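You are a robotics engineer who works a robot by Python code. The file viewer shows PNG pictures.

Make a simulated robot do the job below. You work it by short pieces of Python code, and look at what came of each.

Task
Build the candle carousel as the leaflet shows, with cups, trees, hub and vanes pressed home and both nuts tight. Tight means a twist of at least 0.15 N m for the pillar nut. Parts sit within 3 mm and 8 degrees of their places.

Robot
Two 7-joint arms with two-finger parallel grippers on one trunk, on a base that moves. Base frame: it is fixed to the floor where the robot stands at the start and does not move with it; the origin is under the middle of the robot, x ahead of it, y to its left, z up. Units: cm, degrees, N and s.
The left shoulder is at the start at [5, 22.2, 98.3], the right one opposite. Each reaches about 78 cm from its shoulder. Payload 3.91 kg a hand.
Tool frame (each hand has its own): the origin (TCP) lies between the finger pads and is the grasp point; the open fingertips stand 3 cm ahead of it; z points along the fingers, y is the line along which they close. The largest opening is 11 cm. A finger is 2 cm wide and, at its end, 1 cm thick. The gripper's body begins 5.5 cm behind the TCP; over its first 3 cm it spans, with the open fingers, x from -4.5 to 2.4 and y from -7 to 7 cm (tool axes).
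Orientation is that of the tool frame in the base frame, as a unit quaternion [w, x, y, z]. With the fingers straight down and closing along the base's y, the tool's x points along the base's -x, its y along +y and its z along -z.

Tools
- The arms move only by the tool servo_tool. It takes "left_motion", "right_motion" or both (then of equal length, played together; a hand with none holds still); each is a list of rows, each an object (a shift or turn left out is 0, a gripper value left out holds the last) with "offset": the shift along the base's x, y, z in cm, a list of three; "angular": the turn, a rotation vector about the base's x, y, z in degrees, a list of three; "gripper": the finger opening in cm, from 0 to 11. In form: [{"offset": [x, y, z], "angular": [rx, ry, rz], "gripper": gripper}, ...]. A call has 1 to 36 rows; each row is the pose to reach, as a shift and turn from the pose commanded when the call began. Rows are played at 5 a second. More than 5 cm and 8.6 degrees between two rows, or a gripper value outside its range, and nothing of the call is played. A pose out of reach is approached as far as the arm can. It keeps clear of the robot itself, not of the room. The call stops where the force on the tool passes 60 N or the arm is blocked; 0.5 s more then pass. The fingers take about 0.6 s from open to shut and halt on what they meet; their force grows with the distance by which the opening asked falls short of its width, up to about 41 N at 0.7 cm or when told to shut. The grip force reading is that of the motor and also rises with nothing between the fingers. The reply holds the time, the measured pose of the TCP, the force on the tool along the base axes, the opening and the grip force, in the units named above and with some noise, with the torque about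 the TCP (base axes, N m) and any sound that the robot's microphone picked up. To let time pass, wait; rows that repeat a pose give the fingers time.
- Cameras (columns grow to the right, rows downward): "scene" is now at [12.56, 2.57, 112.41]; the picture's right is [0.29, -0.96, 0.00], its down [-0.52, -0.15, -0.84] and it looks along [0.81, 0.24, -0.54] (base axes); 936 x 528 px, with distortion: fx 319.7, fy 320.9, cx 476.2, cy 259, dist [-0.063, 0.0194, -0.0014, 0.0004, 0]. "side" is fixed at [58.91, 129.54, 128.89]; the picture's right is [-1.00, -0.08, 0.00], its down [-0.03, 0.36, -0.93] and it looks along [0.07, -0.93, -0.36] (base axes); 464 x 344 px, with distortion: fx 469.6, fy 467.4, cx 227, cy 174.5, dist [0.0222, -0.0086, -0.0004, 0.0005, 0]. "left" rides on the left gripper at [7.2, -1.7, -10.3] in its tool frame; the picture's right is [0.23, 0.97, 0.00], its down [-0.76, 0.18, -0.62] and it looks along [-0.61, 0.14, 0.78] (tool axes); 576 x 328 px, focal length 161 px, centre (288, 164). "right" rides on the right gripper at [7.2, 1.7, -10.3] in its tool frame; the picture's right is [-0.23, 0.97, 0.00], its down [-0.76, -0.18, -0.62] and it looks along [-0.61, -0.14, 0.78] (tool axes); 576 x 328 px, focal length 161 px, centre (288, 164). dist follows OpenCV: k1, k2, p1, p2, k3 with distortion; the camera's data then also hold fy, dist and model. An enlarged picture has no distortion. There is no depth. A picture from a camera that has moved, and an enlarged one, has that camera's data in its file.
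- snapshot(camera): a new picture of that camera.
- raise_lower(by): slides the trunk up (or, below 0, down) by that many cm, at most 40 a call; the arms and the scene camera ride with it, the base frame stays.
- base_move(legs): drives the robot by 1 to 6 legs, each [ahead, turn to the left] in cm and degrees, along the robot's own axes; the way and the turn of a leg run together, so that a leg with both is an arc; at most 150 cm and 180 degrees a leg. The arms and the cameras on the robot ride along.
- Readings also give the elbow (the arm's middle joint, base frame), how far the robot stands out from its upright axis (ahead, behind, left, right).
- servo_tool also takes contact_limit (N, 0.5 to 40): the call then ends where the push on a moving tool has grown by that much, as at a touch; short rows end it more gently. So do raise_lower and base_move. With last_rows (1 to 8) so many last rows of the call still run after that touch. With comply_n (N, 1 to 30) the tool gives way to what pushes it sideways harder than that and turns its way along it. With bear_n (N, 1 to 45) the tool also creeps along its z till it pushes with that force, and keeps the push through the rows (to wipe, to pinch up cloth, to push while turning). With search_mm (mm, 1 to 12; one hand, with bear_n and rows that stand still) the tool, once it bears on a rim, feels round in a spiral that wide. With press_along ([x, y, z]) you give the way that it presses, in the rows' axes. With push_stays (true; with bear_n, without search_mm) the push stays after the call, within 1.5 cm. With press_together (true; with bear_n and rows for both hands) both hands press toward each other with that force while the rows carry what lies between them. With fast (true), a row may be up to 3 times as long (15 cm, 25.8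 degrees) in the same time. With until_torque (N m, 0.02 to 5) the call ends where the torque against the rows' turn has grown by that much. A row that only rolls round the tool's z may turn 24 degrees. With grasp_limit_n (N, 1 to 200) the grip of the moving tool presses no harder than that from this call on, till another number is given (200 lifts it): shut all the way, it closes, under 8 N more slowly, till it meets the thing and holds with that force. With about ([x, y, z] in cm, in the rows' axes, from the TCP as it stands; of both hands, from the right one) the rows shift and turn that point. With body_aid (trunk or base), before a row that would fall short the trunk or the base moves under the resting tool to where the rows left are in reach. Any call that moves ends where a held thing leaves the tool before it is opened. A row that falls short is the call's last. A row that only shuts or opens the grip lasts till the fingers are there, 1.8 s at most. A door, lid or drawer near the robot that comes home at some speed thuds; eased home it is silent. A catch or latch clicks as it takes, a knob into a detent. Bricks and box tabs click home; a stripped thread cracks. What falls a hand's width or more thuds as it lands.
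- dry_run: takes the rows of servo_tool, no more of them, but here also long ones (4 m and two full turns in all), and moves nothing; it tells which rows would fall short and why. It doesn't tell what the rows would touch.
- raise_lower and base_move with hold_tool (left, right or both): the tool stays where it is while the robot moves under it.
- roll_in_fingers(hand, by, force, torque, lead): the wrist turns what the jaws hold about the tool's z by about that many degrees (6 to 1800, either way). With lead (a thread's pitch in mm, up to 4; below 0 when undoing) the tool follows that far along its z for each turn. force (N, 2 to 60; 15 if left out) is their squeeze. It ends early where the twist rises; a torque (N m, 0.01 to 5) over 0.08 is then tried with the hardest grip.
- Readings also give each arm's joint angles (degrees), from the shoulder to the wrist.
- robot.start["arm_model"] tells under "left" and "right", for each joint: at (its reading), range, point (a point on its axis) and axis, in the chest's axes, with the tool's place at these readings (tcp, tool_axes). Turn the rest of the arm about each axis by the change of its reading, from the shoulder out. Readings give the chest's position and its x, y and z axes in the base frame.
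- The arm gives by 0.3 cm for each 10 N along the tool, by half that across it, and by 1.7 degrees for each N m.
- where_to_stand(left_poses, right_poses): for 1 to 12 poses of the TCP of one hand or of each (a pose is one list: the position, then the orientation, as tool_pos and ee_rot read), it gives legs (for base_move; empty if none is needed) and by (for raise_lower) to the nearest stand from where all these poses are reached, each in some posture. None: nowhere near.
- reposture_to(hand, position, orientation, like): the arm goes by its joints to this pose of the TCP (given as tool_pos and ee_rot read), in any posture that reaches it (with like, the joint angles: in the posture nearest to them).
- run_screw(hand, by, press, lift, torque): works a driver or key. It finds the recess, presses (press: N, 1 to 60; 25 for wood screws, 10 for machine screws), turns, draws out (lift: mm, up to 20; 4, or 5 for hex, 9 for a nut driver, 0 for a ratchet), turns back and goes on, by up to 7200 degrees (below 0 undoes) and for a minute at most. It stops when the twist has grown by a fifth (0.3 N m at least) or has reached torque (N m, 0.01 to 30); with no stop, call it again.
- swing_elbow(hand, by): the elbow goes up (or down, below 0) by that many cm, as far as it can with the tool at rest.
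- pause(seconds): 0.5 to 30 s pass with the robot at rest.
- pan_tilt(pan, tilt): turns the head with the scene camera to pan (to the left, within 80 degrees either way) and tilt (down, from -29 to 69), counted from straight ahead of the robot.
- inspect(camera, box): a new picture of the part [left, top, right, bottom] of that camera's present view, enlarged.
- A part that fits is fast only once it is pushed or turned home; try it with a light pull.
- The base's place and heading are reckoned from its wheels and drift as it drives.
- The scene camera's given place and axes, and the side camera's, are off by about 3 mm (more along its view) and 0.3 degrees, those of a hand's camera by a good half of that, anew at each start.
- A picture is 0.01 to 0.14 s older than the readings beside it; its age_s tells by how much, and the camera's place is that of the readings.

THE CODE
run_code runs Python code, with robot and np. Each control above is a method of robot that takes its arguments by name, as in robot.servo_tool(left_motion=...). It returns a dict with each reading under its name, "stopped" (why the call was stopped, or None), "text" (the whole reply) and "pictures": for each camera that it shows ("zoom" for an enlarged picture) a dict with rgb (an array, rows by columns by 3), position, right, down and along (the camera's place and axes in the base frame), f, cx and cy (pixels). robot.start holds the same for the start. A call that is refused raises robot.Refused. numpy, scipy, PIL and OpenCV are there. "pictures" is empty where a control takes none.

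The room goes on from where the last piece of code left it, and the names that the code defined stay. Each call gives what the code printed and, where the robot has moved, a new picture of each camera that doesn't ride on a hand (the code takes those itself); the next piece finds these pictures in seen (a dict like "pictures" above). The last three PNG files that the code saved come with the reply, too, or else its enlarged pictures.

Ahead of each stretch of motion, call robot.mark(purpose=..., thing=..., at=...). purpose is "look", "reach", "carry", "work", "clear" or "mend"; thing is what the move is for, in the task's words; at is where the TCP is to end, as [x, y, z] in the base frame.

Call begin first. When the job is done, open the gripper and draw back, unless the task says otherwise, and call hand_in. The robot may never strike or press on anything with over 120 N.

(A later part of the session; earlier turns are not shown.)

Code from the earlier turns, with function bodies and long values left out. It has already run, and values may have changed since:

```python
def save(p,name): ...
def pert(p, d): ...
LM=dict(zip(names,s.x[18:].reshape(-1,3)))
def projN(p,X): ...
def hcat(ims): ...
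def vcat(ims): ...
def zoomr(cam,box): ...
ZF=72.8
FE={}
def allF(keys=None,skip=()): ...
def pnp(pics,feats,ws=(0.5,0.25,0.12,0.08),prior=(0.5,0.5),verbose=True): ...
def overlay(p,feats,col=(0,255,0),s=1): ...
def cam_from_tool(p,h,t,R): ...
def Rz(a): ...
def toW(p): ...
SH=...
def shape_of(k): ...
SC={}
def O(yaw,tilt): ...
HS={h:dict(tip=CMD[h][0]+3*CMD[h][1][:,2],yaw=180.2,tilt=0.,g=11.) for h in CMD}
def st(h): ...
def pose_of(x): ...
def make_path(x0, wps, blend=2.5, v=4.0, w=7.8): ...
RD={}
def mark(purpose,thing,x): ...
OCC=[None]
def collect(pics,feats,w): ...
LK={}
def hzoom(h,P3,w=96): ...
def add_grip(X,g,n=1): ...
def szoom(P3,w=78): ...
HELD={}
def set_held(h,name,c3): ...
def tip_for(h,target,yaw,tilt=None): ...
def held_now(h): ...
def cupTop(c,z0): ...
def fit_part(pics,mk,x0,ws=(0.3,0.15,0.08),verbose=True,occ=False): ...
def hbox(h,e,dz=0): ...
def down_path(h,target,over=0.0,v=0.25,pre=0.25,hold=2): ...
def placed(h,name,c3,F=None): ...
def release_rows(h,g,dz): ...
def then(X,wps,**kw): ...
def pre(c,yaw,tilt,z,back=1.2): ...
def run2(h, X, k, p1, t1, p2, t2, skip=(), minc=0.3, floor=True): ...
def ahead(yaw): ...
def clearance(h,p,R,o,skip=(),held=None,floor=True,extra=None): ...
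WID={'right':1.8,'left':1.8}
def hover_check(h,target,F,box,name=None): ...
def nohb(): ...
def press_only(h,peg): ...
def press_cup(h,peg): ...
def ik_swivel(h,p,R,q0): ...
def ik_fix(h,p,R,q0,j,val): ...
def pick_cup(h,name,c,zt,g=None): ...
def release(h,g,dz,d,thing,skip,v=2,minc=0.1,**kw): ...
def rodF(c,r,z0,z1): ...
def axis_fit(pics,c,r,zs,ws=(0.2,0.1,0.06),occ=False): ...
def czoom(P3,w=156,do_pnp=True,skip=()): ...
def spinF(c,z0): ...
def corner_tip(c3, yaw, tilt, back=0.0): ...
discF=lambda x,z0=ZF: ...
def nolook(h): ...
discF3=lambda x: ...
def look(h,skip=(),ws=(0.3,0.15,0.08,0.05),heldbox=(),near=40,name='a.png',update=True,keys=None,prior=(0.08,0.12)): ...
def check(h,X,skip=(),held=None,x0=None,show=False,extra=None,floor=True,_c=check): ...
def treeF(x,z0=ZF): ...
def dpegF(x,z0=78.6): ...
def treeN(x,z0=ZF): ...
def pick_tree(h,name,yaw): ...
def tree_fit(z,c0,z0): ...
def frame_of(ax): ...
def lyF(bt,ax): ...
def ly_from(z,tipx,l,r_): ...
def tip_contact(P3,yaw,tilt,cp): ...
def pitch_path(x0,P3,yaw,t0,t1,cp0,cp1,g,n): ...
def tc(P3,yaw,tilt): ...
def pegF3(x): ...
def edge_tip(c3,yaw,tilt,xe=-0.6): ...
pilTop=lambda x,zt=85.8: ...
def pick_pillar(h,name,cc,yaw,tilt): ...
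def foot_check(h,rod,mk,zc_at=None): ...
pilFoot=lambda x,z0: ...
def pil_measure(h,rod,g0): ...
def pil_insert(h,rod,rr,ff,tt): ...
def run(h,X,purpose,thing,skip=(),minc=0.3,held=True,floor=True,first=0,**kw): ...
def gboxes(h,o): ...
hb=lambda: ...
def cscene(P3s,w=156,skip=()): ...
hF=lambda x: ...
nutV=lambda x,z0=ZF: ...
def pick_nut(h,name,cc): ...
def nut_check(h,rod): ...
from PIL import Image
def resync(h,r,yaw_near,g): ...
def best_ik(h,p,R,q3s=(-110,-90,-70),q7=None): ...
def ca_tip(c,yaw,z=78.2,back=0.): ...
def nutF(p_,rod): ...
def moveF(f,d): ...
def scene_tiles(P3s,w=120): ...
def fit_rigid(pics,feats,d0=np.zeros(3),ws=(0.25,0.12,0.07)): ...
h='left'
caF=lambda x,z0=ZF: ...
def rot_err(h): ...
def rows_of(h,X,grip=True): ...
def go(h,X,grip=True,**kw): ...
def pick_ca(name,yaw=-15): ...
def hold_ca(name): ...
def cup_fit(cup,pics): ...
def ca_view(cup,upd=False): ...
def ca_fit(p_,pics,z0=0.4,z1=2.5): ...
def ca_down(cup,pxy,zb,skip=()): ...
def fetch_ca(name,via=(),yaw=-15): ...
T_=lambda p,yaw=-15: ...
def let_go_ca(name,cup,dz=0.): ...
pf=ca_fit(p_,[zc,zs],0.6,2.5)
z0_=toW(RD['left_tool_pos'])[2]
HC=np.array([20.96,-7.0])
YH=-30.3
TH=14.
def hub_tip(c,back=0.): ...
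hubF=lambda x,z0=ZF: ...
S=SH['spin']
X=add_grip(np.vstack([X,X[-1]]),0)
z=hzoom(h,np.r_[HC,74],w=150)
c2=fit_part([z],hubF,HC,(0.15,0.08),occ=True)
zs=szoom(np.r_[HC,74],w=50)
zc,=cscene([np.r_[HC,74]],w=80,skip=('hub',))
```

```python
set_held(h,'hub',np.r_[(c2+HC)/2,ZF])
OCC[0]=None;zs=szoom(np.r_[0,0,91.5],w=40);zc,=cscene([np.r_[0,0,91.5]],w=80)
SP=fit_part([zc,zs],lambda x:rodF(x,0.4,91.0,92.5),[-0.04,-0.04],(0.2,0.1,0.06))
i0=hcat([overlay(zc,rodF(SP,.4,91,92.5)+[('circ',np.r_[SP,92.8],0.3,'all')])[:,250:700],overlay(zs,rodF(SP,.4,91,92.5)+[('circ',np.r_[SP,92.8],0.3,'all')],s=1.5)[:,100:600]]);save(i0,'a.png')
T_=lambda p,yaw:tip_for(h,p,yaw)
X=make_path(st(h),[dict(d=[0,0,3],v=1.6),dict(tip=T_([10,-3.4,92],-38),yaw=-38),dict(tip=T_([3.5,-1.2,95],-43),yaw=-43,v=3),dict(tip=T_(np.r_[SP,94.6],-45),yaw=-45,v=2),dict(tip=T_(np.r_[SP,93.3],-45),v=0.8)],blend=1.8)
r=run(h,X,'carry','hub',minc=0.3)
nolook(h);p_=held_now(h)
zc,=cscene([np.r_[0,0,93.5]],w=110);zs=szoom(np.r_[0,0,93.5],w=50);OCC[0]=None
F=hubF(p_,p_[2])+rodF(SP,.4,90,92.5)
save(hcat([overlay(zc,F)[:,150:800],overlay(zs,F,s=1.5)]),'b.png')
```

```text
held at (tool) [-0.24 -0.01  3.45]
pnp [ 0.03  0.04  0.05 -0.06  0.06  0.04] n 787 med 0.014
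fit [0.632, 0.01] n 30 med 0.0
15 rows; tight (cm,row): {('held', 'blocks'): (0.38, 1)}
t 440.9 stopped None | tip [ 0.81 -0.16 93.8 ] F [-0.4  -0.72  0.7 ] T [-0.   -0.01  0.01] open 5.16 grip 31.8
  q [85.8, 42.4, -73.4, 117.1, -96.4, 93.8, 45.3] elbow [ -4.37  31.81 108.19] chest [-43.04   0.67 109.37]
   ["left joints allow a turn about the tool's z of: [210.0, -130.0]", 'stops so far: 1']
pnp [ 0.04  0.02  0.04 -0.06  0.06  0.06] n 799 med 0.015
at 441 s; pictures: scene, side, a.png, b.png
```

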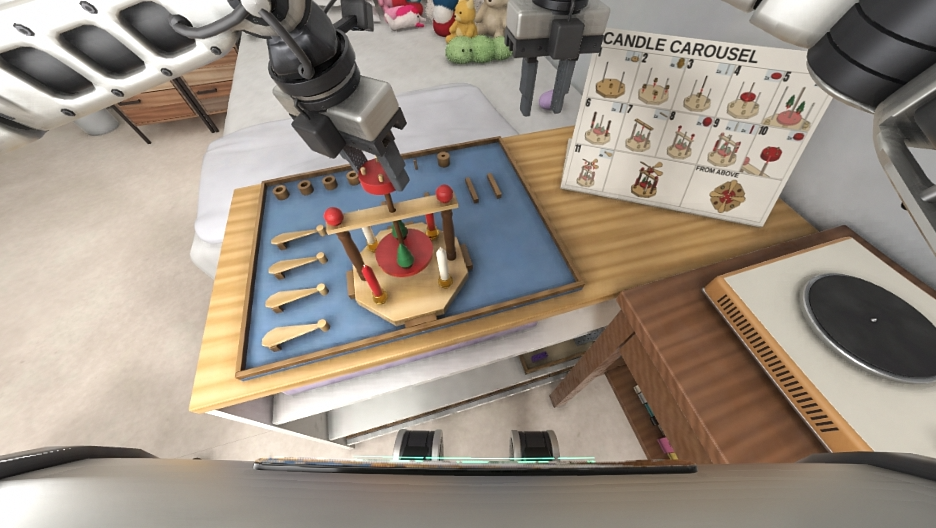

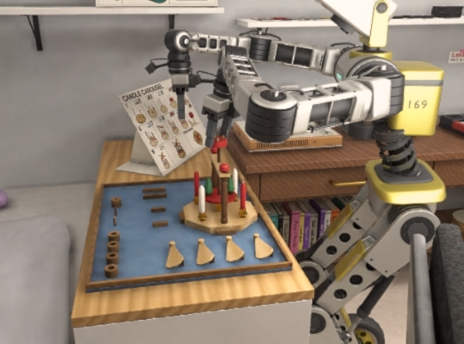

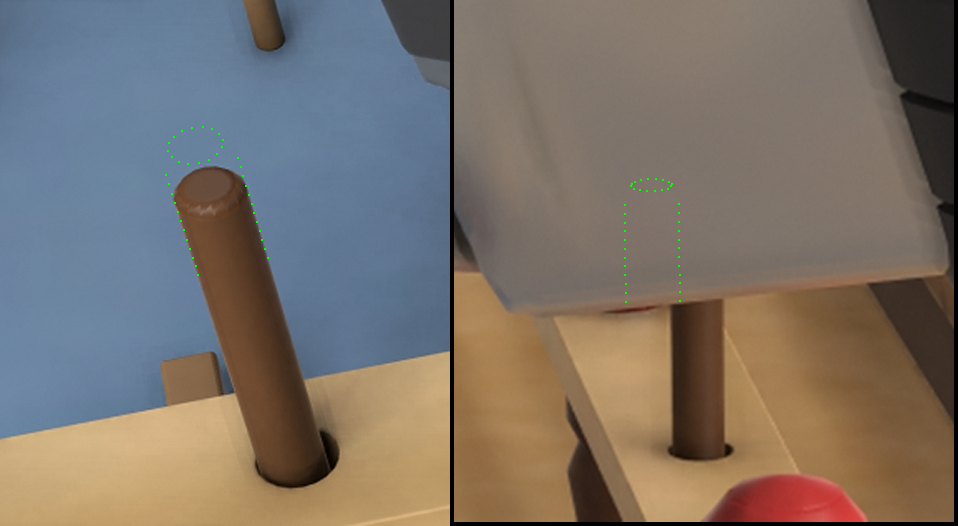

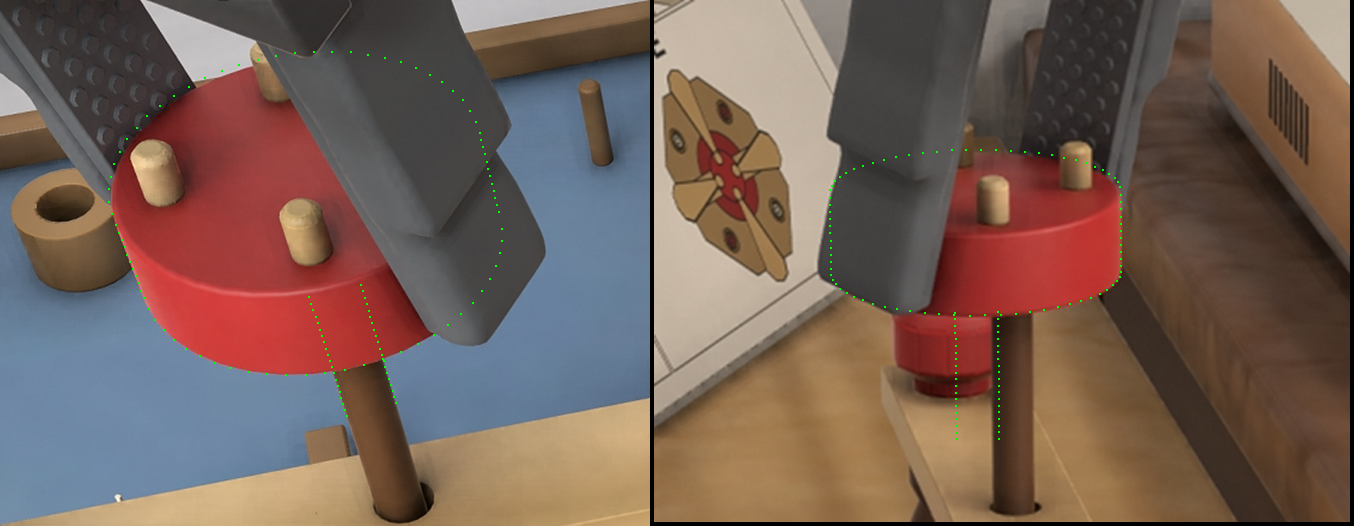

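```python
SP=fit_part([zc,zs],lambda x:rodF(x,0.4,89.3,91.0),[-0.04,-0.04],(0.15,0.08,0.05))
SPb=fit_part([zc,zs],lambda x:rodF(x,0.4,88.8,89.6),[-0.04,-0.04],(0.15,0.08,0.05))
OCC[0]=(h,LK['t'],LK['R'],5.2,[])
hf=fit_part([zc,zs],lambda x:hubF(x,x[2]),p_,(0.15,0.08,0.05),occ=True);OCC[0]=None
F=hubF(hf,hf[2])+rodF(SP,.4,89,92.5)
save(hcat([overlay(zc,F)[:,150:800],overlay(zs,F,s=1.5)]),'b.png');print(p_,hf)
```

```text
fit [-0.042, -0.033] n 80 med 0.007
fit [-0.053, -0.037] n 36 med 0.011
fit [0.618, 0.011, 93.275] n 92 med 0.01
[ 0.63  0.01 93.3 ] [ 0.62  0.01 93.28]
at 441 s; pictures: b.png
```

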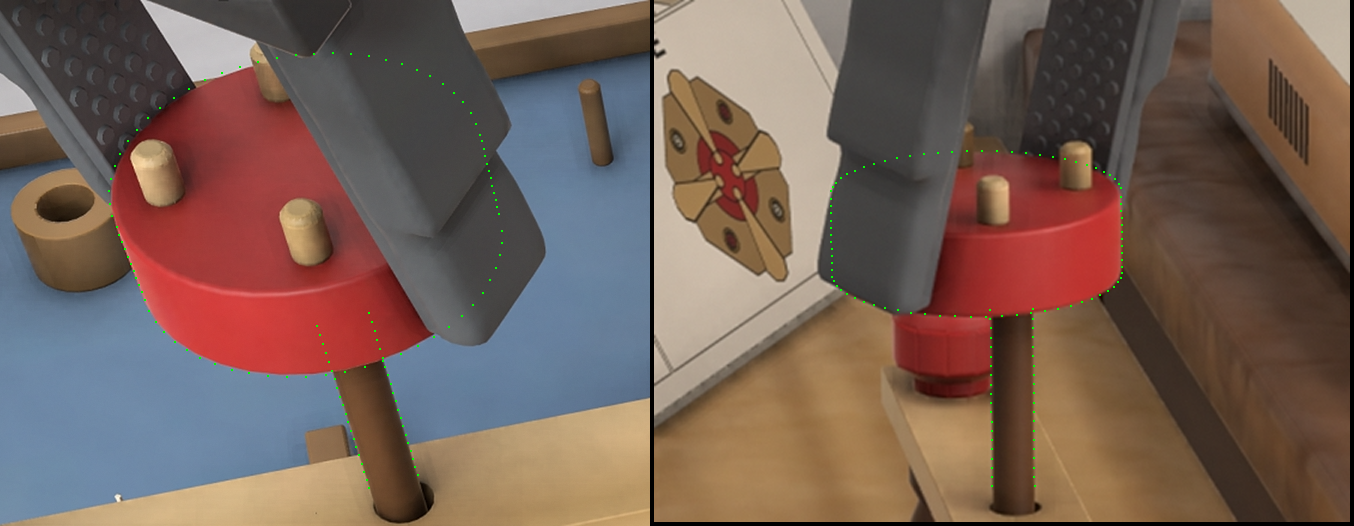

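```python
HS[h]['tip']=HS[h]['tip']+(hf-p_);nolook(h)
d=SP-hf[:2]
X=make_path(st(h),[dict(d=[d[0],d[1],-0.1],n=2.5),dict(d=[0,0,-0.2],n=1.5),dict(d=[0,0,-1.5],v=0.17)],blend=1.0)
z0_=toW(RD['left_tool_pos'])[2];t0_=HS[h]['tip'].copy()
mark('carry','hub',X[-1]);r=go(h,X,contact_limit=5);dzz=z0_-toW(RD['left_tool_pos'])[2];print('went down',dzz,'bottom',hf[2]-dzz)
def hub_view(p0):
    nolook(h);zc,=cscene([np.r_[0,0,92.8]],w=110);zs=szoom(np.r_[0,0,92.8],w=50)
    hf=fit_part([zc,zs],lambda x:hubF(x,x[2]),p0,(0.15,0.08,0.05),occ=True);OCC[0]=None
    F=hubF(hf,hf[2])+rodF(SP,.4,89,90.5)
    save(hcat([overlay(zc,F)[:,150:800],overlay(zs,F,s=1.5)]),'b.png');return hf
hf2=hub_view(np.r_[SP,hf[2]-dzz])
```

```text
t 444.0 stopped None | tip [ 0.08 -0.07 92.15] F [-0.26  0.59  2.8 ] T [-0.01 -0.02  0.01] open 5.16 grip 32.2
  q [83.9, 42.8, -74.5, 119.0, -98.7, 92.4, 46.5] elbow [ -4.59  31.79 107.46] chest [-43.06   0.67 109.37]
   ["left joints allow a turn about the tool's z of: [220.0, -130.0]", 'stops so far: 1']
went down 1.6500000000000057 bottom 91.62549128871575
pnp [ 0.04  0.03  0.04 -0.07  0.06  0.08] n 752 med 0.016
fit [-0.018, -0.005, 91.623] n 87 med 0.009
at 444 s; pictures: scene, side, b.png
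```

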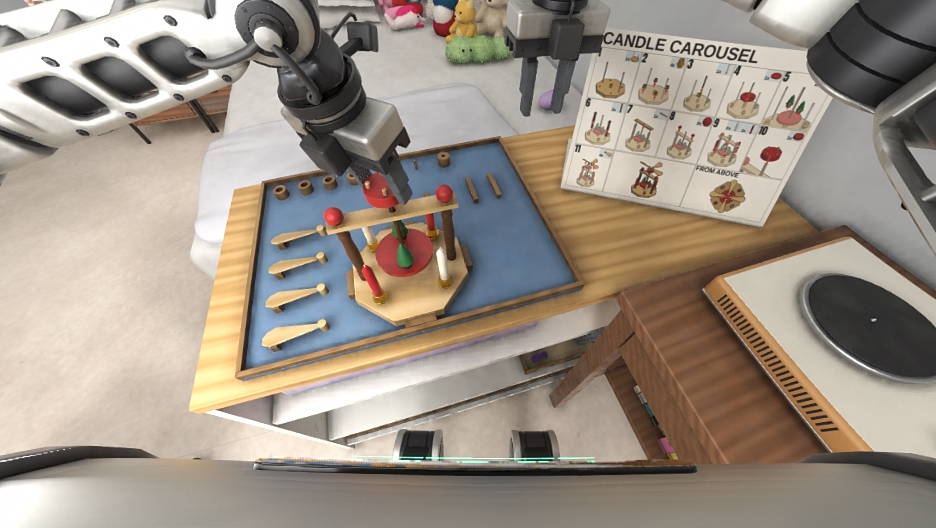

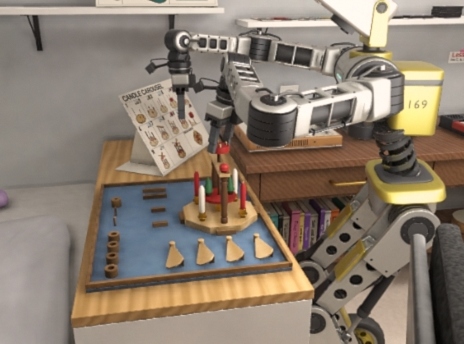

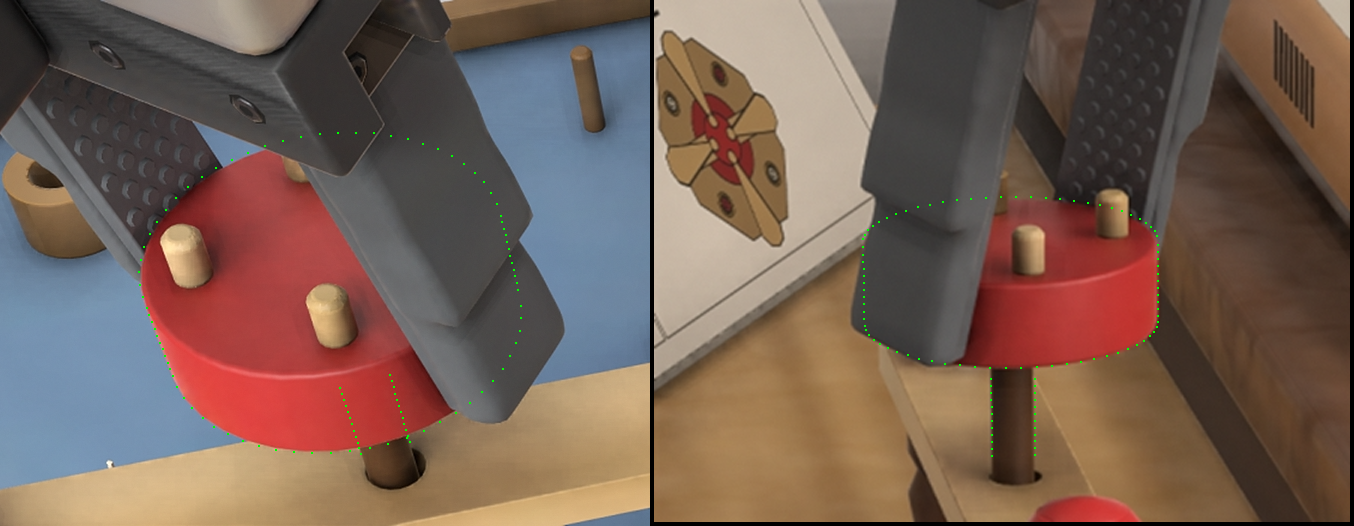

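```python
X=make_path(st(h),[dict(d=[0,0,-0.35],v=0.12)],blend=1.0);X=np.vstack([X,X[-1],X[-1]])
mark('work','hub',X[-1]);r=go(h,X,contact_limit=20)
hf3=hub_view(hf2)
```

```text
t 445.4 stopped None | tip [ 0.02 -0.11 92.15] F [0.23 0.46 9.  ] T [ 0.01  0.05 -0.02] open 5.16 grip 32.4
  q [83.8, 42.8, -74.5, 119.1, -98.8, 92.3, 46.6] elbow [ -4.59  31.79 107.46] chest [-43.1    0.67 109.37]
   ["left joints allow a turn about the tool's z of: [220.0, -130.0]", 'heard: snap', 'stops so far: 1']
pnp [ 0.05  0.03  0.05 -0.08  0.08  0.08] n 756 med 0.015
fit [-0.06, -0.049, 91.618] n 87 med 0.01
at 445 s; pictures: scene, side, b.png
```

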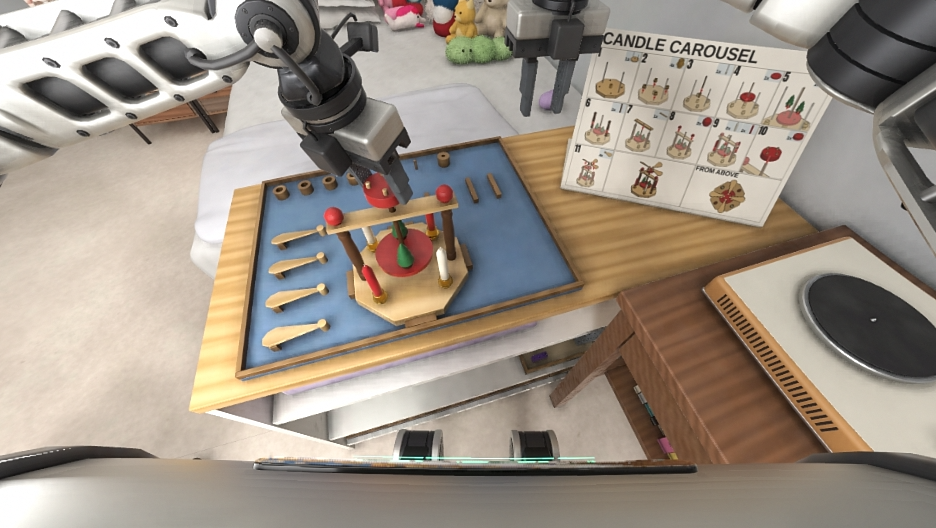

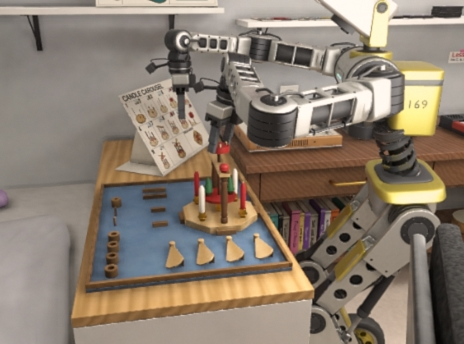

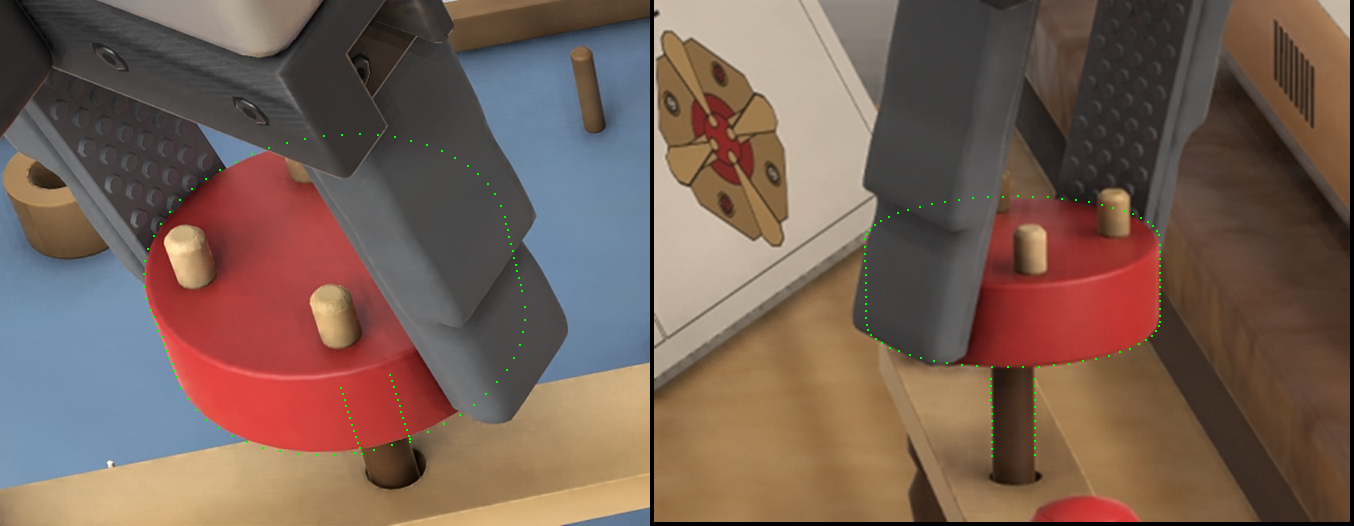

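```python
def pegF(c,a,z0=93.2,idx=range(4)):
    F=[]
    for i in idx:
        p=np.r_[np.array(c[:2])+1.9*ahead(a+90*i)[:2],z0];F+=[('cyl',p,0.3,z0+0.15,z0+0.62)]
    return F
OCC[0]=None
zc,zt=cscene([np.r_[0,0,93.2],np.r_[0,0,82]],w=110);zs=szoom(np.r_[0,0,93.2],w=40);zs2=szoom(np.r_[0,0,82],w=60)
pA=fit_part([zc,zs],lambda x:rodF(x,0.3,93.35,93.8),[-1.95,-0.05],(0.15,0.08));pB=fit_part([zc,zs],lambda x:rodF(x,0.3,93.35,93.8),[-0.06,1.85],(0.15,0.08))
print('peg angles',np.degrees(np.arctan2(*(pA-hf3[:2])[::-1])),np.degrees(np.arctan2(*(pB-hf3[:2])[::-1])))
TP=[np.r_[SP+2.9*ahead(a)[:2],84.6] for a in(0,180)]
F=[('circ',p,0.08,'all') for p in TP]+[('cyl',p,0.8,79.5,80.2) for p in TP]
save(hcat([overlay(zt,F)[:,250:700],overlay(zs2,F,s=1.5),overlay(zc,pegF(hf3,0))[:,250:700]]),'b.png')
```

```text
pnp [ 0.06  0.03  0.09 -0.09  0.11  0.08] n 969 med 0.014
fit [-1.948, -0.046] n 20 med 0.001
fit [-0.056, 1.858] n 20 med 0.005
peg angles 179.91187488255713 89.87223899798286
at 445 s; pictures: b.png
```

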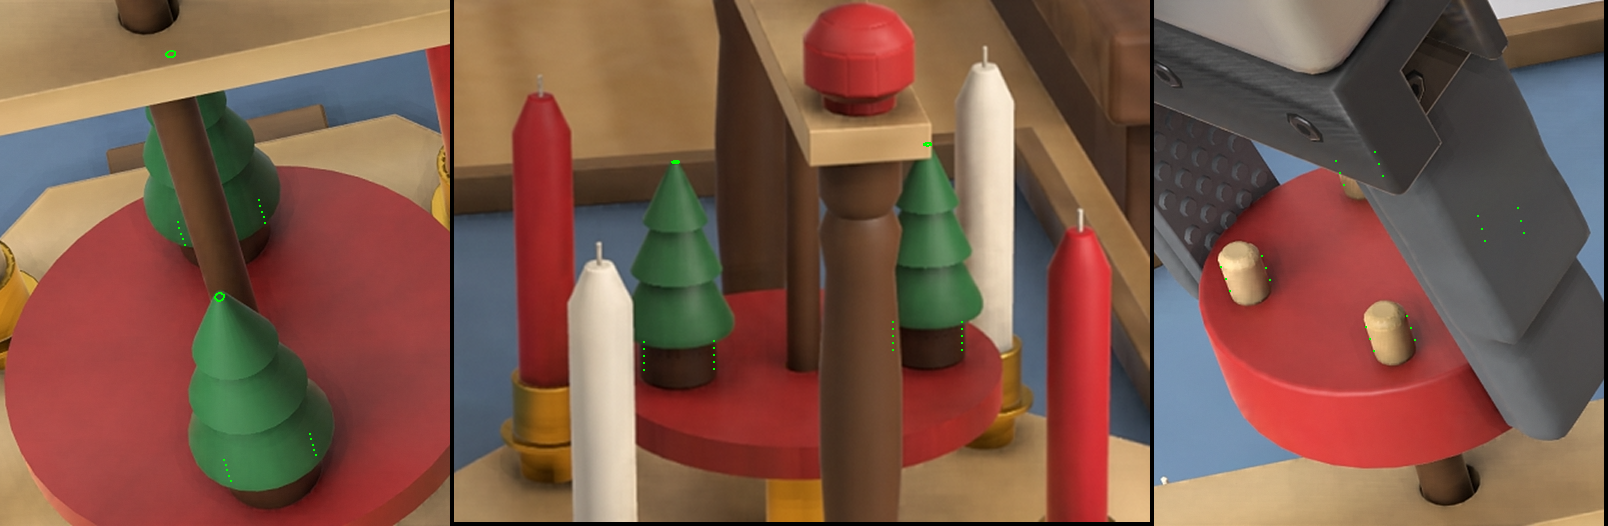

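```python
nolook(h);print(held_now(h))
ys=[-45,-48,-54,-62,-70,-78,-86,-94,-102,-110,-118,-126,-132,-135.4]
X=np.array([np.r_[tip_for(h,np.r_[SP,91.56],y),y,TH,0] for y in ys])
r=run(h,X,'work','hub',skip=('spin',),minc=0.3,contact_limit=15)
OCC[0]=None
zc,zt=cscene([np.r_[0,0,93.2],np.r_[0,0,82]],w=110);zs=szoom(np.r_[0,0,93.2],w=40);zs2=szoom(np.r_[0,0,82],w=60)
TP=[np.r_[SP+2.9*ahead(a-0.4)[:2],84.6] for a in(90,270)]
F=[('circ',p,0.08,'all') for p in TP]+[('cyl',p,0.8,79.5,80.2) for p in TP]
save(hcat([overlay(zt,F)[:,150:800],overlay(zs2,F,s=1.5)[:,100:600],overlay(zc,pegF(SP,0))[:,250:700]]),'b.png')
```

```text
[-0.04 -0.03 91.13]
14 rows; tight (cm,row): {}
t 448.7 stopped None | tip [-0.17 -0.11 92.11] F [-0.59 -0.26  0.6 ] T [ 0.03 -0.01 -0.01] open 5.16 grip 32.0
  q [81.8, 40.1, -71.7, 102.8, -81.1, 96.1, -54.9] elbow [ -3.93  30.79 106.77] chest [-43.05   0.66 109.42]
   ["left joints allow a turn about the tool's z of: [110.0, -230.0]", 'stops so far: 1']
pnp [ 0.04  0.02  0.13 -0.07  0.12  0.08] n 949 med 0.014
at 449 s; pictures: scene, side, b.png
```

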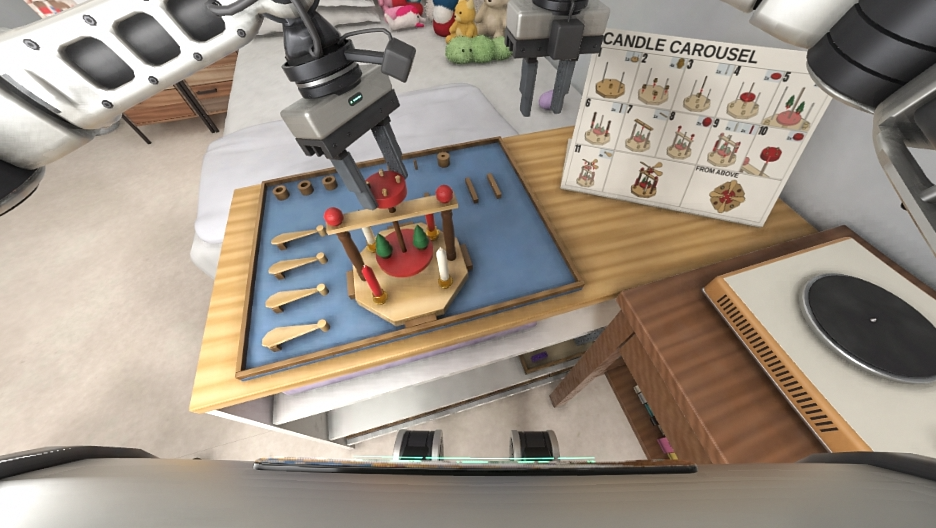

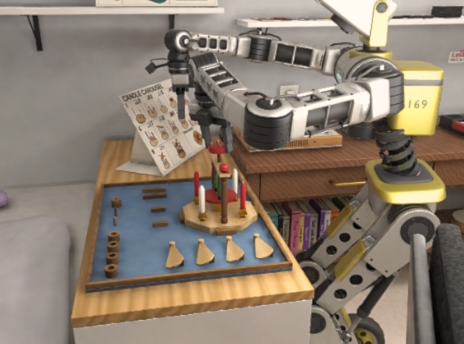

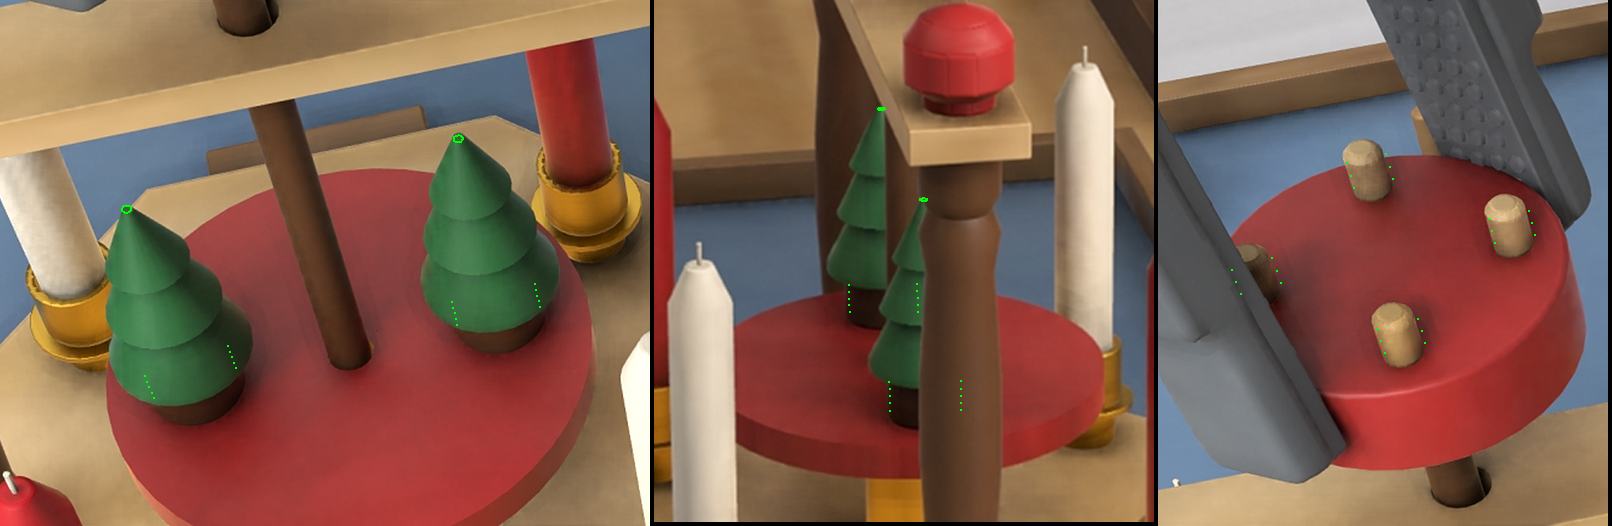

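```python
VR={'v1':(-6.53,14.98),'v2':(0.27,14.99),'v3':(7.09,14.99),'v4':(13.86,15.0)}
print(FE['v1'],SH['v'].min(0),SH['v'].max(0),SC['v1'].min(0),SC['v1'].max(0))
za,zb=cscene([np.r_[-3,19,74],np.r_[10,19,74]],w=130);zs=szoom(np.r_[3.5,19,74],w=130)
F=allF(['v1','v2','v3','v4'])
save(hcat([overlay(za,F)[:,100:850],overlay(zb,F)[:,150:800]]),'a.png');save(overlay(zs,F,s=2.5)[200:700],'b.png')
a=zoomr('scene',[560,150,680,204]);Image.fromarray(a['rgb']).save('c.png')
```

```text
[('circ', [np.float64(-6.5288466165321495), np.float64(14.976920667115738), 74.58], 0.7, 'far'), ('circ', [np.float64(-6.5288466165321495), np.float64(14.976920667115738), 72.8], 0.7, 'near'), ('cyl', array([-6.53, 14.98, 74.6 ]), 0.7, 72.89999999999999, 74.48)] [-1.81 -0.68  0.  ] [1.81 9.1  2.2 ] [-8.34 14.29 72.8 ] [-4.72 24.08 75.  ]
pnp [ 0.02  0.02  0.02 -0.06  0.04  0.05] n 920 med 0.018
at 449 s; pictures: a.png, b.png, c.png
```

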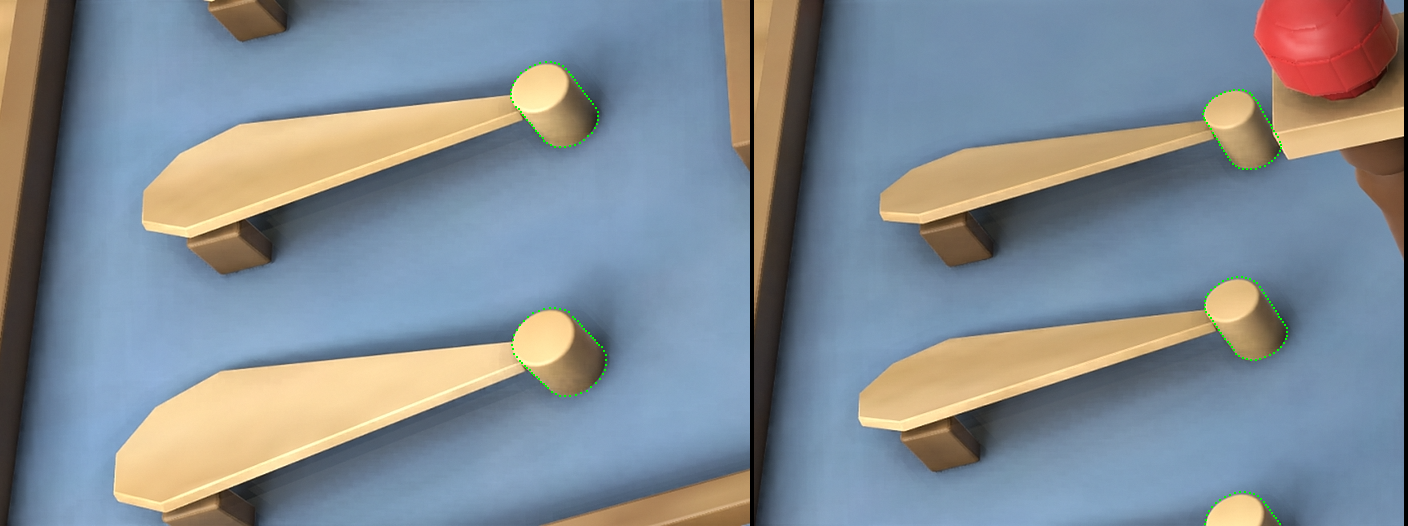

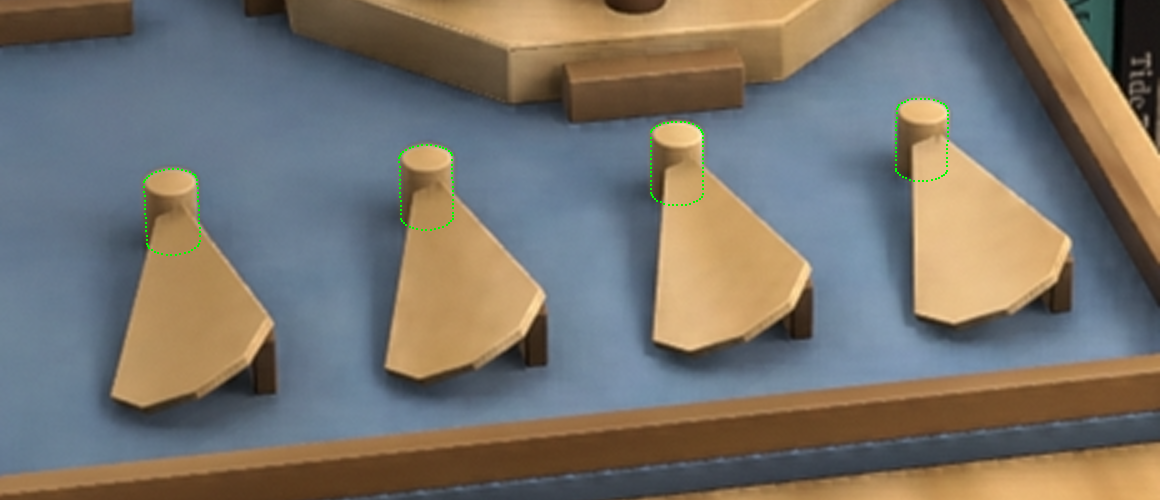

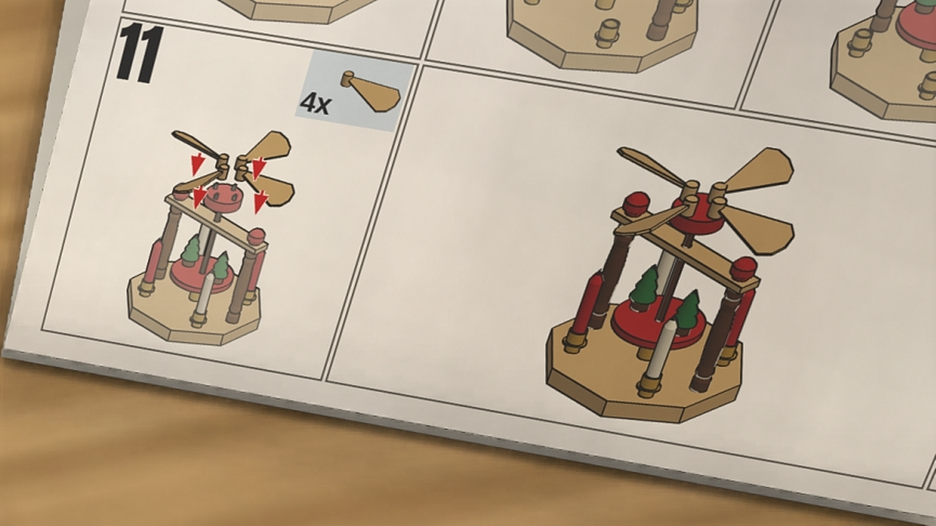

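```python
def ray(p,m):
    d=p['along']+(m[0]-p['cx'])/p['f']*p['right']+(m[1]-p['cy'])/p['f']*p['down'];return p['position'],d/np.linalg.norm(d)
def tri2(obs):
    A=np.zeros((3,3));b=np.zeros(3)
    for p,m in obs:
        c,d=ray(p,m);M=np.eye(3)-np.outer(d,d);A+=M;b+=M@c
    x=np.linalg.solve(A,b);return x,[round(float(np.linalg.norm(np.cross(x-ray(p,m)[0],ray(p,m)[1]))),2) for p,m in obs]
S_=lambda x,y:((x+.5)/2.5-.5,(y+200+.5)/2.5-.5)
pts=[]
for a,b in[((239,125),(654,340)),((179,155),(690,346)),((145,190),(744,333)),((142,220),(786,302)),((188,228),(805,263)),((511,96),(666,176)),((520,109),(695,160))]:
    x,e=tri2([(za,(a[0]+100,a[1])),(zs,S_(*b))]);pts.append(x-np.r_[VR['v2'],ZF]);print(np.round(pts[-1],2),e)
```

```text
[2.08 7.77 0.26] [0.01, 0.01]
[1.34 8.91 0.66] [0.04, 0.04]
[0.12 9.33 1.18] [0.02, 0.02]
[-1.05  9.01  1.72] [0.02, 0.02]
[-1.81  7.78  2.05] [0.01, 0.01]
[0.45 0.96 1.05] [0.02, 0.02]
[-0.31  0.66  1.34] [0.08, 0.08]
at 449 s; pictures: none, as the robot has not moved
```

```python
SC['tree1']=shape_of('tree')+np.r_[SP+[0,2.9],79.4];SC['tree2']=shape_of('tree')+np.r_[SP-[0,2.9],79.4]
exh={'hubP':shape_of('hub')+np.r_[SP,91.62]}
WID[h]=1.4
for k in VR:
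    for yaw,tilt in[(-90,0),(-90,10),(-90,15),(-90,20),(-90,25),(90,0),(90,-10)]:
        p,R=pose_of(np.r_[VR[k],73.3,yaw,tilt])
        cl=[clearance(h,p+[0,0,dz],R,2.8,skip=(k,),floor=False,extra=exh) for dz in(0,3,6)]
        print(k,yaw,tilt,best_ik(h,p,R,(-80,),q7=80+yaw),cl)
```

```text
v1 -90 0 (0.0, [53, 66, -80, 128, -116, 81, -10]) [(0.34, 'cam', 'ca1'), (0.72, 'cam', 'bar'), (1.25, 'cam', 'nutL')]
v1 -90 10 (0.0, [52, 74, -80, 128, -113, 66, -17]) [(0.47, 'cam', 'bar'), (0.87, 'cam', 'nutL'), (2.19, 'cam', 'nutL')]
v1 -90 15 (0.0, [50, 77, -80, 128, -110, 59, -21]) [(0.56, 'cam', 'bar'), (1.5, 'cam', 'bar'), (3.05, 'cam', 'nutL')]
v1 -90 20 (0.0, [48, 80, -80, 127, -106, 52, -26]) [(1.52, 'cam', 'bar'), (2.54, 'cam', 'bar'), (4.02, 'cam', 'nutL')]
v1 -90 25 (0.0, [46, 83, -80, 126, -101, 45, -33]) [(1.67, 'finger', 'rim'), (2.53, 'finger', 'rim'), (5.02, 'cam', 'nutL')]
v1 90 0 (0.0, [53, 66, -80, 128, -116, 81, 170]) [(1.67, 'finger', 'rim'), (2.84, 'finger', 'rim'), (3.38, 'body', 'bar')]
v1 90 -10 (0.0, [52, 74, -80, 128, -113, 66, 163]) [(1.67, 'finger', 'rim'), (2.71, 'finger', 'rim'), (4.63, 'cable', 'bar')]
v2 -90 0 (0.0, [59, 62, -80, 114, -111, 80, -21]) [(-1.51, 'cam', 'bar'), (-1.18, 'cam', 'nutL'), (0.6, 'cam', 'nutL')]
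v2 -90 10 (0.0, [57, 68, -80, 114, -105, 68, -27]) [(-1.35, 'cam', 'bar'), (-0.76, 'cam', 'nutL'), (1.22, 'cam', 'nutL')]
v2 -90 15 (0.0, [56, 71, -80, 114, -101, 62, -31]) [(-0.66, 'cam', 'bar'), (0.1, 'cam', 'nutL'), (2.01, 'cam', 'nutL')]
v2 -90 20 (0.0, [55, 73, -80, 113, -96, 56, -37]) [(0.58, 'cam', 'nutL'), (1.38, 'cam', 'nutL'), (3.07, 'cam', 'nutL')]
v2 -90 25 (0.0, [53, 76, -80, 112, -91, 50, -43]) [(2.02, 'cam', 'bar'), (2.68, 'cam', 'nutL'), (4.2, 'cam', 'nutL')]
v2 90 0 (0.0, [59, 62, -80, 114, -111, 80, 159]) [(1.87, 'cable', 'bar'), (1.44, 'cable', 'bar'), (1.44, 'cable', 'bar')]
v2 90 -10 (0.0, [57, 68, -80, 114, -105, 68, 153]) [(3.39, 'finger', 'v3'), (3.35, 'cable', 'bar'), (3.12, 'cable', 'bar')]
v3 -90 0 (0.0, [63, 55, -80, 97, -107, 80, -31]) [(1.37, 'cam', 'ca4'), (3.18, 'cam', 'ca4'), (3.39, 'body', 'bar')]
v3 -90 10 (0.0, [62, 61, -80, 98, -99, 69, -38]) [(3.2, 'cam', 'ca4'), (3.94, 'finger', 'v4'), (4.91, 'body', 'bar')]
v3 -90 15 (0.0, [61, 63, -80, 98, -95, 64, -42]) [(3.25, 'finger', 'v4'), (3.93, 'finger', 'v4'), (5.68, 'body', 'bar')]
v3 -90 20 (0.0, [60, 66, -80, 97, -89, 60, -47]) [(3.15, 'finger', 'v4'), (3.91, 'finger', 'v4'), (5.71, 'finger', 'v4')]
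v3 -90 25 (0.0, [59, 67, -80, 96, -83, 56, -53]) [(3.06, 'finger', 'v4'), (3.89, 'finger', 'v4'), (5.65, 'finger', 'v4')]
v3 90 0 (0.0, [63, 55, -80, 97, -107, 80, 149]) [(3.37, 'finger', 'v4'), (3.39, 'body', 'bar'), (3.39, 'body', 'bar')]
v3 90 -10 (0.0, [62, 61, -80, 98, -99, 69, 142]) [(3.35, 'finger', 'v4'), (3.94, 'finger', 'v4'), (4.91, 'body', 'bar')]
v4 -90 0 (0.0, [67, 47, -80, 78, -104, 80, -43]) [(3.38, 'finger', 'v3'), (3.96, 'finger', 'v3'), (5.9, 'finger', 'v3')]
v4 -90 10 (0.0, [66, 52, -80, 78, -95, 72, -49]) [(3.39, 'finger', 'v3'), (3.95, 'finger', 'v3'), (5.85, 'finger', 'v3')]
v4 -90 15 (0.0, [65, 54, -80, 78, -90, 68, -53]) [(3.4, 'finger', 'v3'), (3.93, 'finger', 'v3'), (5.78, 'finger', 'v3')]
v4 -90 20 (0.0, [64, 56, -80, 77, -84, 64, -58]) [(3.41, 'finger', 'v3'), (3.92, 'finger', 'v3'), (5.72, 'finger', 'v3')]
v4 -90 25 (0.0, [63, 57, -80, 76, -78, 61, -63]) [(3.34, 'finger', 'v3'), (3.89, 'finger', 'v3'), (5.65, 'finger', 'v3')]
v4 90 0 (0.0, [67, 47, -80, 78, -104, 80, 137]) [(3.38, 'finger', 'v3'), (3.96, 'finger', 'v3'), (5.9, 'finger', 'v3')]
v4 90 -10 (0.0, [66, 52, -80, 78, -95, 72, 131]) [(3.39, 'finger', 'v3'), (3.95, 'finger', 'v3'), (5.85, 'finger', 'v3')]
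at 449 s; pictures: none, as the robot has not moved
```

```python
placed(h,'hub',np.r_[SP,91.62]);FE['spin']=[('cyl',SP.copy(),0.4,80,87.4),('cyl',SP.copy(),0.4,89,90.5)]
WID[h]=5.4;x=st(h);x[5]=6.6;x[2]+=0.05
X=then(np.array([x]),[dict(d=-O(x[3],TH)[:,2]*3.3,v=1.8)],blend=1.5)
r=run(h,X,'clear','hub',skip=('hub',),minc=0.3)
def v_tip(c,yaw,tilt,back=0.,z=None):
    # lean is toward the blade (+v); pad centre 0.15 out along the blade at mid contact
    R=O(yaw,tilt);a=np.radians(abs(tilt));z=73.15+0.8*np.sin(a) if z is None else z
    return np.r_[c[0],c[1]+0.15-(74.6-z)/2*np.tan(a),z]-back*R[:,2]
rootF=lambda x,z0=ZF:[('circ',[x[0],x[1],z0+1.78],0.7,'far'),('cyl',x,0.7,z0+.1,z0+1.68),('circ',[x[0],x[1],z0],0.7,'near')]
def bladeF(c,ang=90.):
    P=np.array([[0.45,0.96,1.05],[2.06,7.77,0.26],[1.33,8.93,0.64],[0.12,9.33,1.18],[-1.06,8.97,1.72],[-1.82,7.78,2.05],[-0.31,0.7,1.35]])@Rz(ang-90).T+np.array(c)
    return [('seg',P[i],P[i+1]) for i in range(6)]
def v_hover(name,yaw,tilt,via=()):
    h='left';WID[h]=0;c=VR[name]
    X=make_path(st(h),list(via)+[dict(tip=v_tip(c,yaw,tilt,7),yaw=yaw,tilt=tilt,g=2.9),dict(tip=v_tip(c,yaw,tilt,2.8),v=2.2)],blend=1.8)
    r=run(h,X,'reach','vane',minc=0.5)
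    look(h,name='a.png',update=False);z=hzoom(h,np.r_[c,74],w=70)
    c2=fit_part([z],rootF,c,(0.15,0.08),occ=True);save(overlay(z,rootF(c2)+bladeF(np.r_[c2,ZF])),'b.png');return c2
c2=v_hover('v4',-90,8,via=[dict(tip=[7,8,93],yaw=-115,g=4.5)])
```

```text
5 rows; tight (cm,row): {}
t 450.3 stopped None | tip [ 0.38  0.53 95.28] F [-0.12  1.07  0.  ] T [-0.01  0.    0.02] open 6.65 grip 0.0
  q [85.1, 40.0, -69.7, 100.8, -78.0, 99.9, -55.8] elbow [ -3.59  30.67 108.27] chest [-43.05   0.67 109.41]
   ["left joints allow a turn about the tool's z of: [110.0, -230.0]", 'stops so far: 1']
11 rows; tight (cm,row): {}
t 453.1 stopped None | tip [13.79 15.39 75.98] F [-0.06  0.53  0.  ] T [ 0.02  0.03 -0.01] open 2.92 grip 0.0
  q [67.9, 52.9, -78.2, 80.4, -95.7, 76.7, -47.4] elbow [ -7.85  36.82 102.11] chest [-43.13   0.73 109.34]
   ["left joints allow a turn about the tool's z of: [120.0, -220.0]", 'stops so far: 1']
pnp [ 0.05  0.11 -0.02 -0.23  0.45 -0.05] n 234 med 0.008
tip seen [13.809, 15.499, 76.007] minus believed [-0.051, 0.053, -0.027] tiles 6
fit [13.851, 15.008] n 92 med 0.003
at 453 s; pictures: scene, side, a.png, b.png
```

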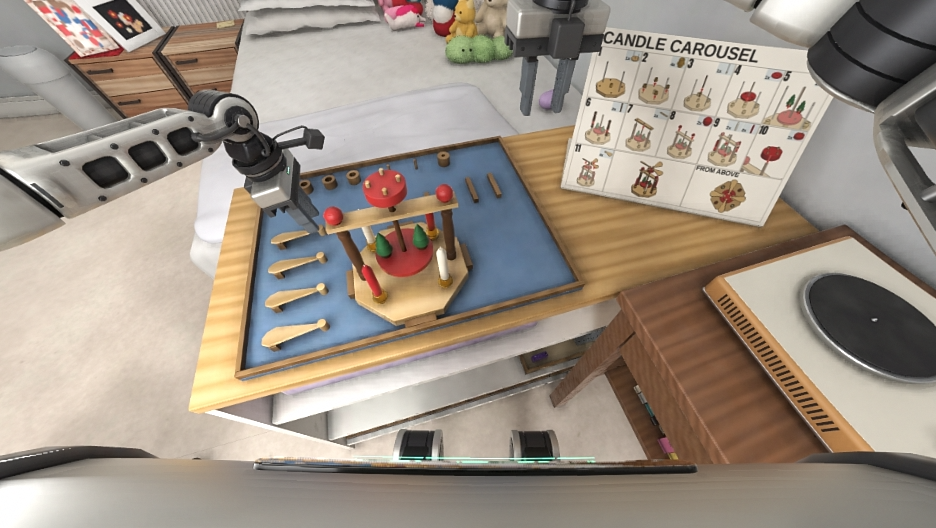

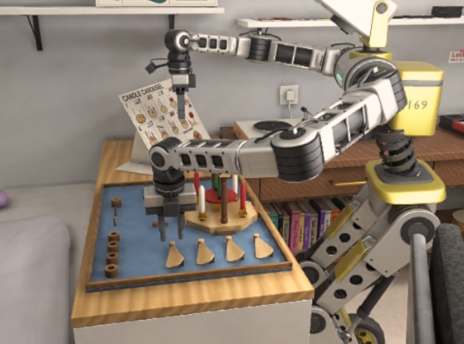

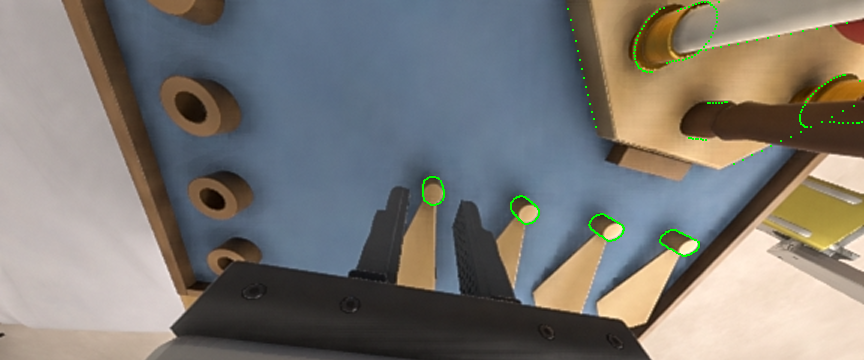

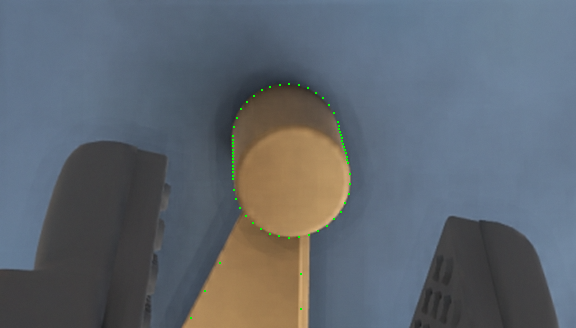

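```python
def v_pick(name,c2,upd=True):
    h='left';WID[h]=1.4;yaw,tilt=HS[h]['yaw'],HS[h]['tilt']
    if upd and np.linalg.norm(LK['err'])<0.25:HS[h]['tip']=LK['tip'].copy()
    X=make_path(st(h),[dict(tip=v_tip(c2,yaw,tilt,1.0),v=1.3),dict(tip=v_tip(c2,yaw,tilt),v=0.6,g=2.6)],blend=1.5);X=add_grip(np.vstack([X,X[-1]]),0)
    r=run(h,X,'reach','vane',skip=(name,),minc=0.15,grasp_limit_n=25);HS[h]['g']=0.
    print(rot_err(h));nolook(h);z=hzoom(h,np.r_[c2,74],w=90)
    c3=fit_part([z],rootF,c2,(0.15,0.08),occ=True)
    zs=szoom(np.r_[c2+[0,4],74],w=60);zc,=cscene([np.r_[c2+[0,4],74]],w=110,skip=(name,))
    F=rootF(c3)+bladeF(np.r_[c3,ZF])
    save(hcat([overlay(z,F)[:,130:450],overlay(zc,F)[:,150:800],overlay(zs,F,s=1.5)[:,150:550]]),'b.png')
    set_held(h,name,np.r_[c3,ZF]);HELD[h]['yaw0']=yaw;return c3
c3=v_pick('v4',c2)
def rzoom(P3s,w=70):
    hh='right';full=robot.snapshot(camera=hh)['pictures'][hh];t,R=pose_of(st(hh));o=OCC[0];OCC[0]=(hh,t,R,3.6,[])
    q=cam_from_tool(full,hh,t,R)
    if RC[0] is not None:q=pert(q,RC[0])
    pics=[]
    for P,ww in [(p,w) for p in P3s]+[(p,110) for p in([0,0,77],[4,0,84],[0,-7.5,84],[2,17,74])]:
        m=projN(q,np.array(P,float));hgt=ww*328/576;x=np.clip(m[0]-ww/2,0,576-ww);y=np.clip(m[1]-hgt/2,0,328-hgt)
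        p=cam_from_tool(zoomr(hh,[x,y,x+ww,y+hgt]),hh,t,R);pics.append(pert(p,RC[0]) if RC[0] is not None else p)
    d,pw=pnp(pics,allF(),ws=(0.5,0.3,0.15,0.08,0.05) if RC[0] is None else (0.15,0.08,0.05),prior=(0.15,0.8) if RC[0] is None else (0.05,0.1));OCC[0]=o
    if RC[0] is None:RC[0]=d
    return pw
RC=[None]
pw=rzoom([np.r_[SP,93]])
zc,=cscene([np.r_[SP,93.2]],w=90)
F=hubF(SP,91.62)+pegF(SP,0)+FE['spin']
save(vcat([hcat([overlay(pw[0],F),overlay(pw[1],allF())]),overlay(zc,F)]),'c.png')
```

```text
7 rows; tight (cm,row): {('finger', 'floor'): (0.33, 5)}
t 455.4 stopped None | tip [13.83 15.   73.34] F [ 0.29 -0.08  0.7 ] T [ 0.01  0.01 -0.01] open 1.3 grip 24.2
  q [65.4, 50.9, -78.9, 77.8, -96.8, 73.5, -47.9] elbow [ -7.66  36.17 101.27] chest [-43.13   0.73 109.34]
   ["left joints allow a turn about the tool's z of: [120.0, -220.0]", 'stops so far: 1']
[-0.12  0.44  0.12]
fit [13.904, 15.049] n 23 med 0.011
pnp [ 0.03  0.08  0.07 -0.11  0.07  0.04] n 742 med 0.014
held at (tool) [-0.05 -0.05  3.46]
pnp [ 0.1   0.16 -0.23  0.26  0.29  0.47] n 895 med 0.025
pnp [ 0.04  0.08  0.1  -0.13  0.1   0.05] n 706 med 0.014
at 455 s; pictures: scene, side, b.png, c.png
```

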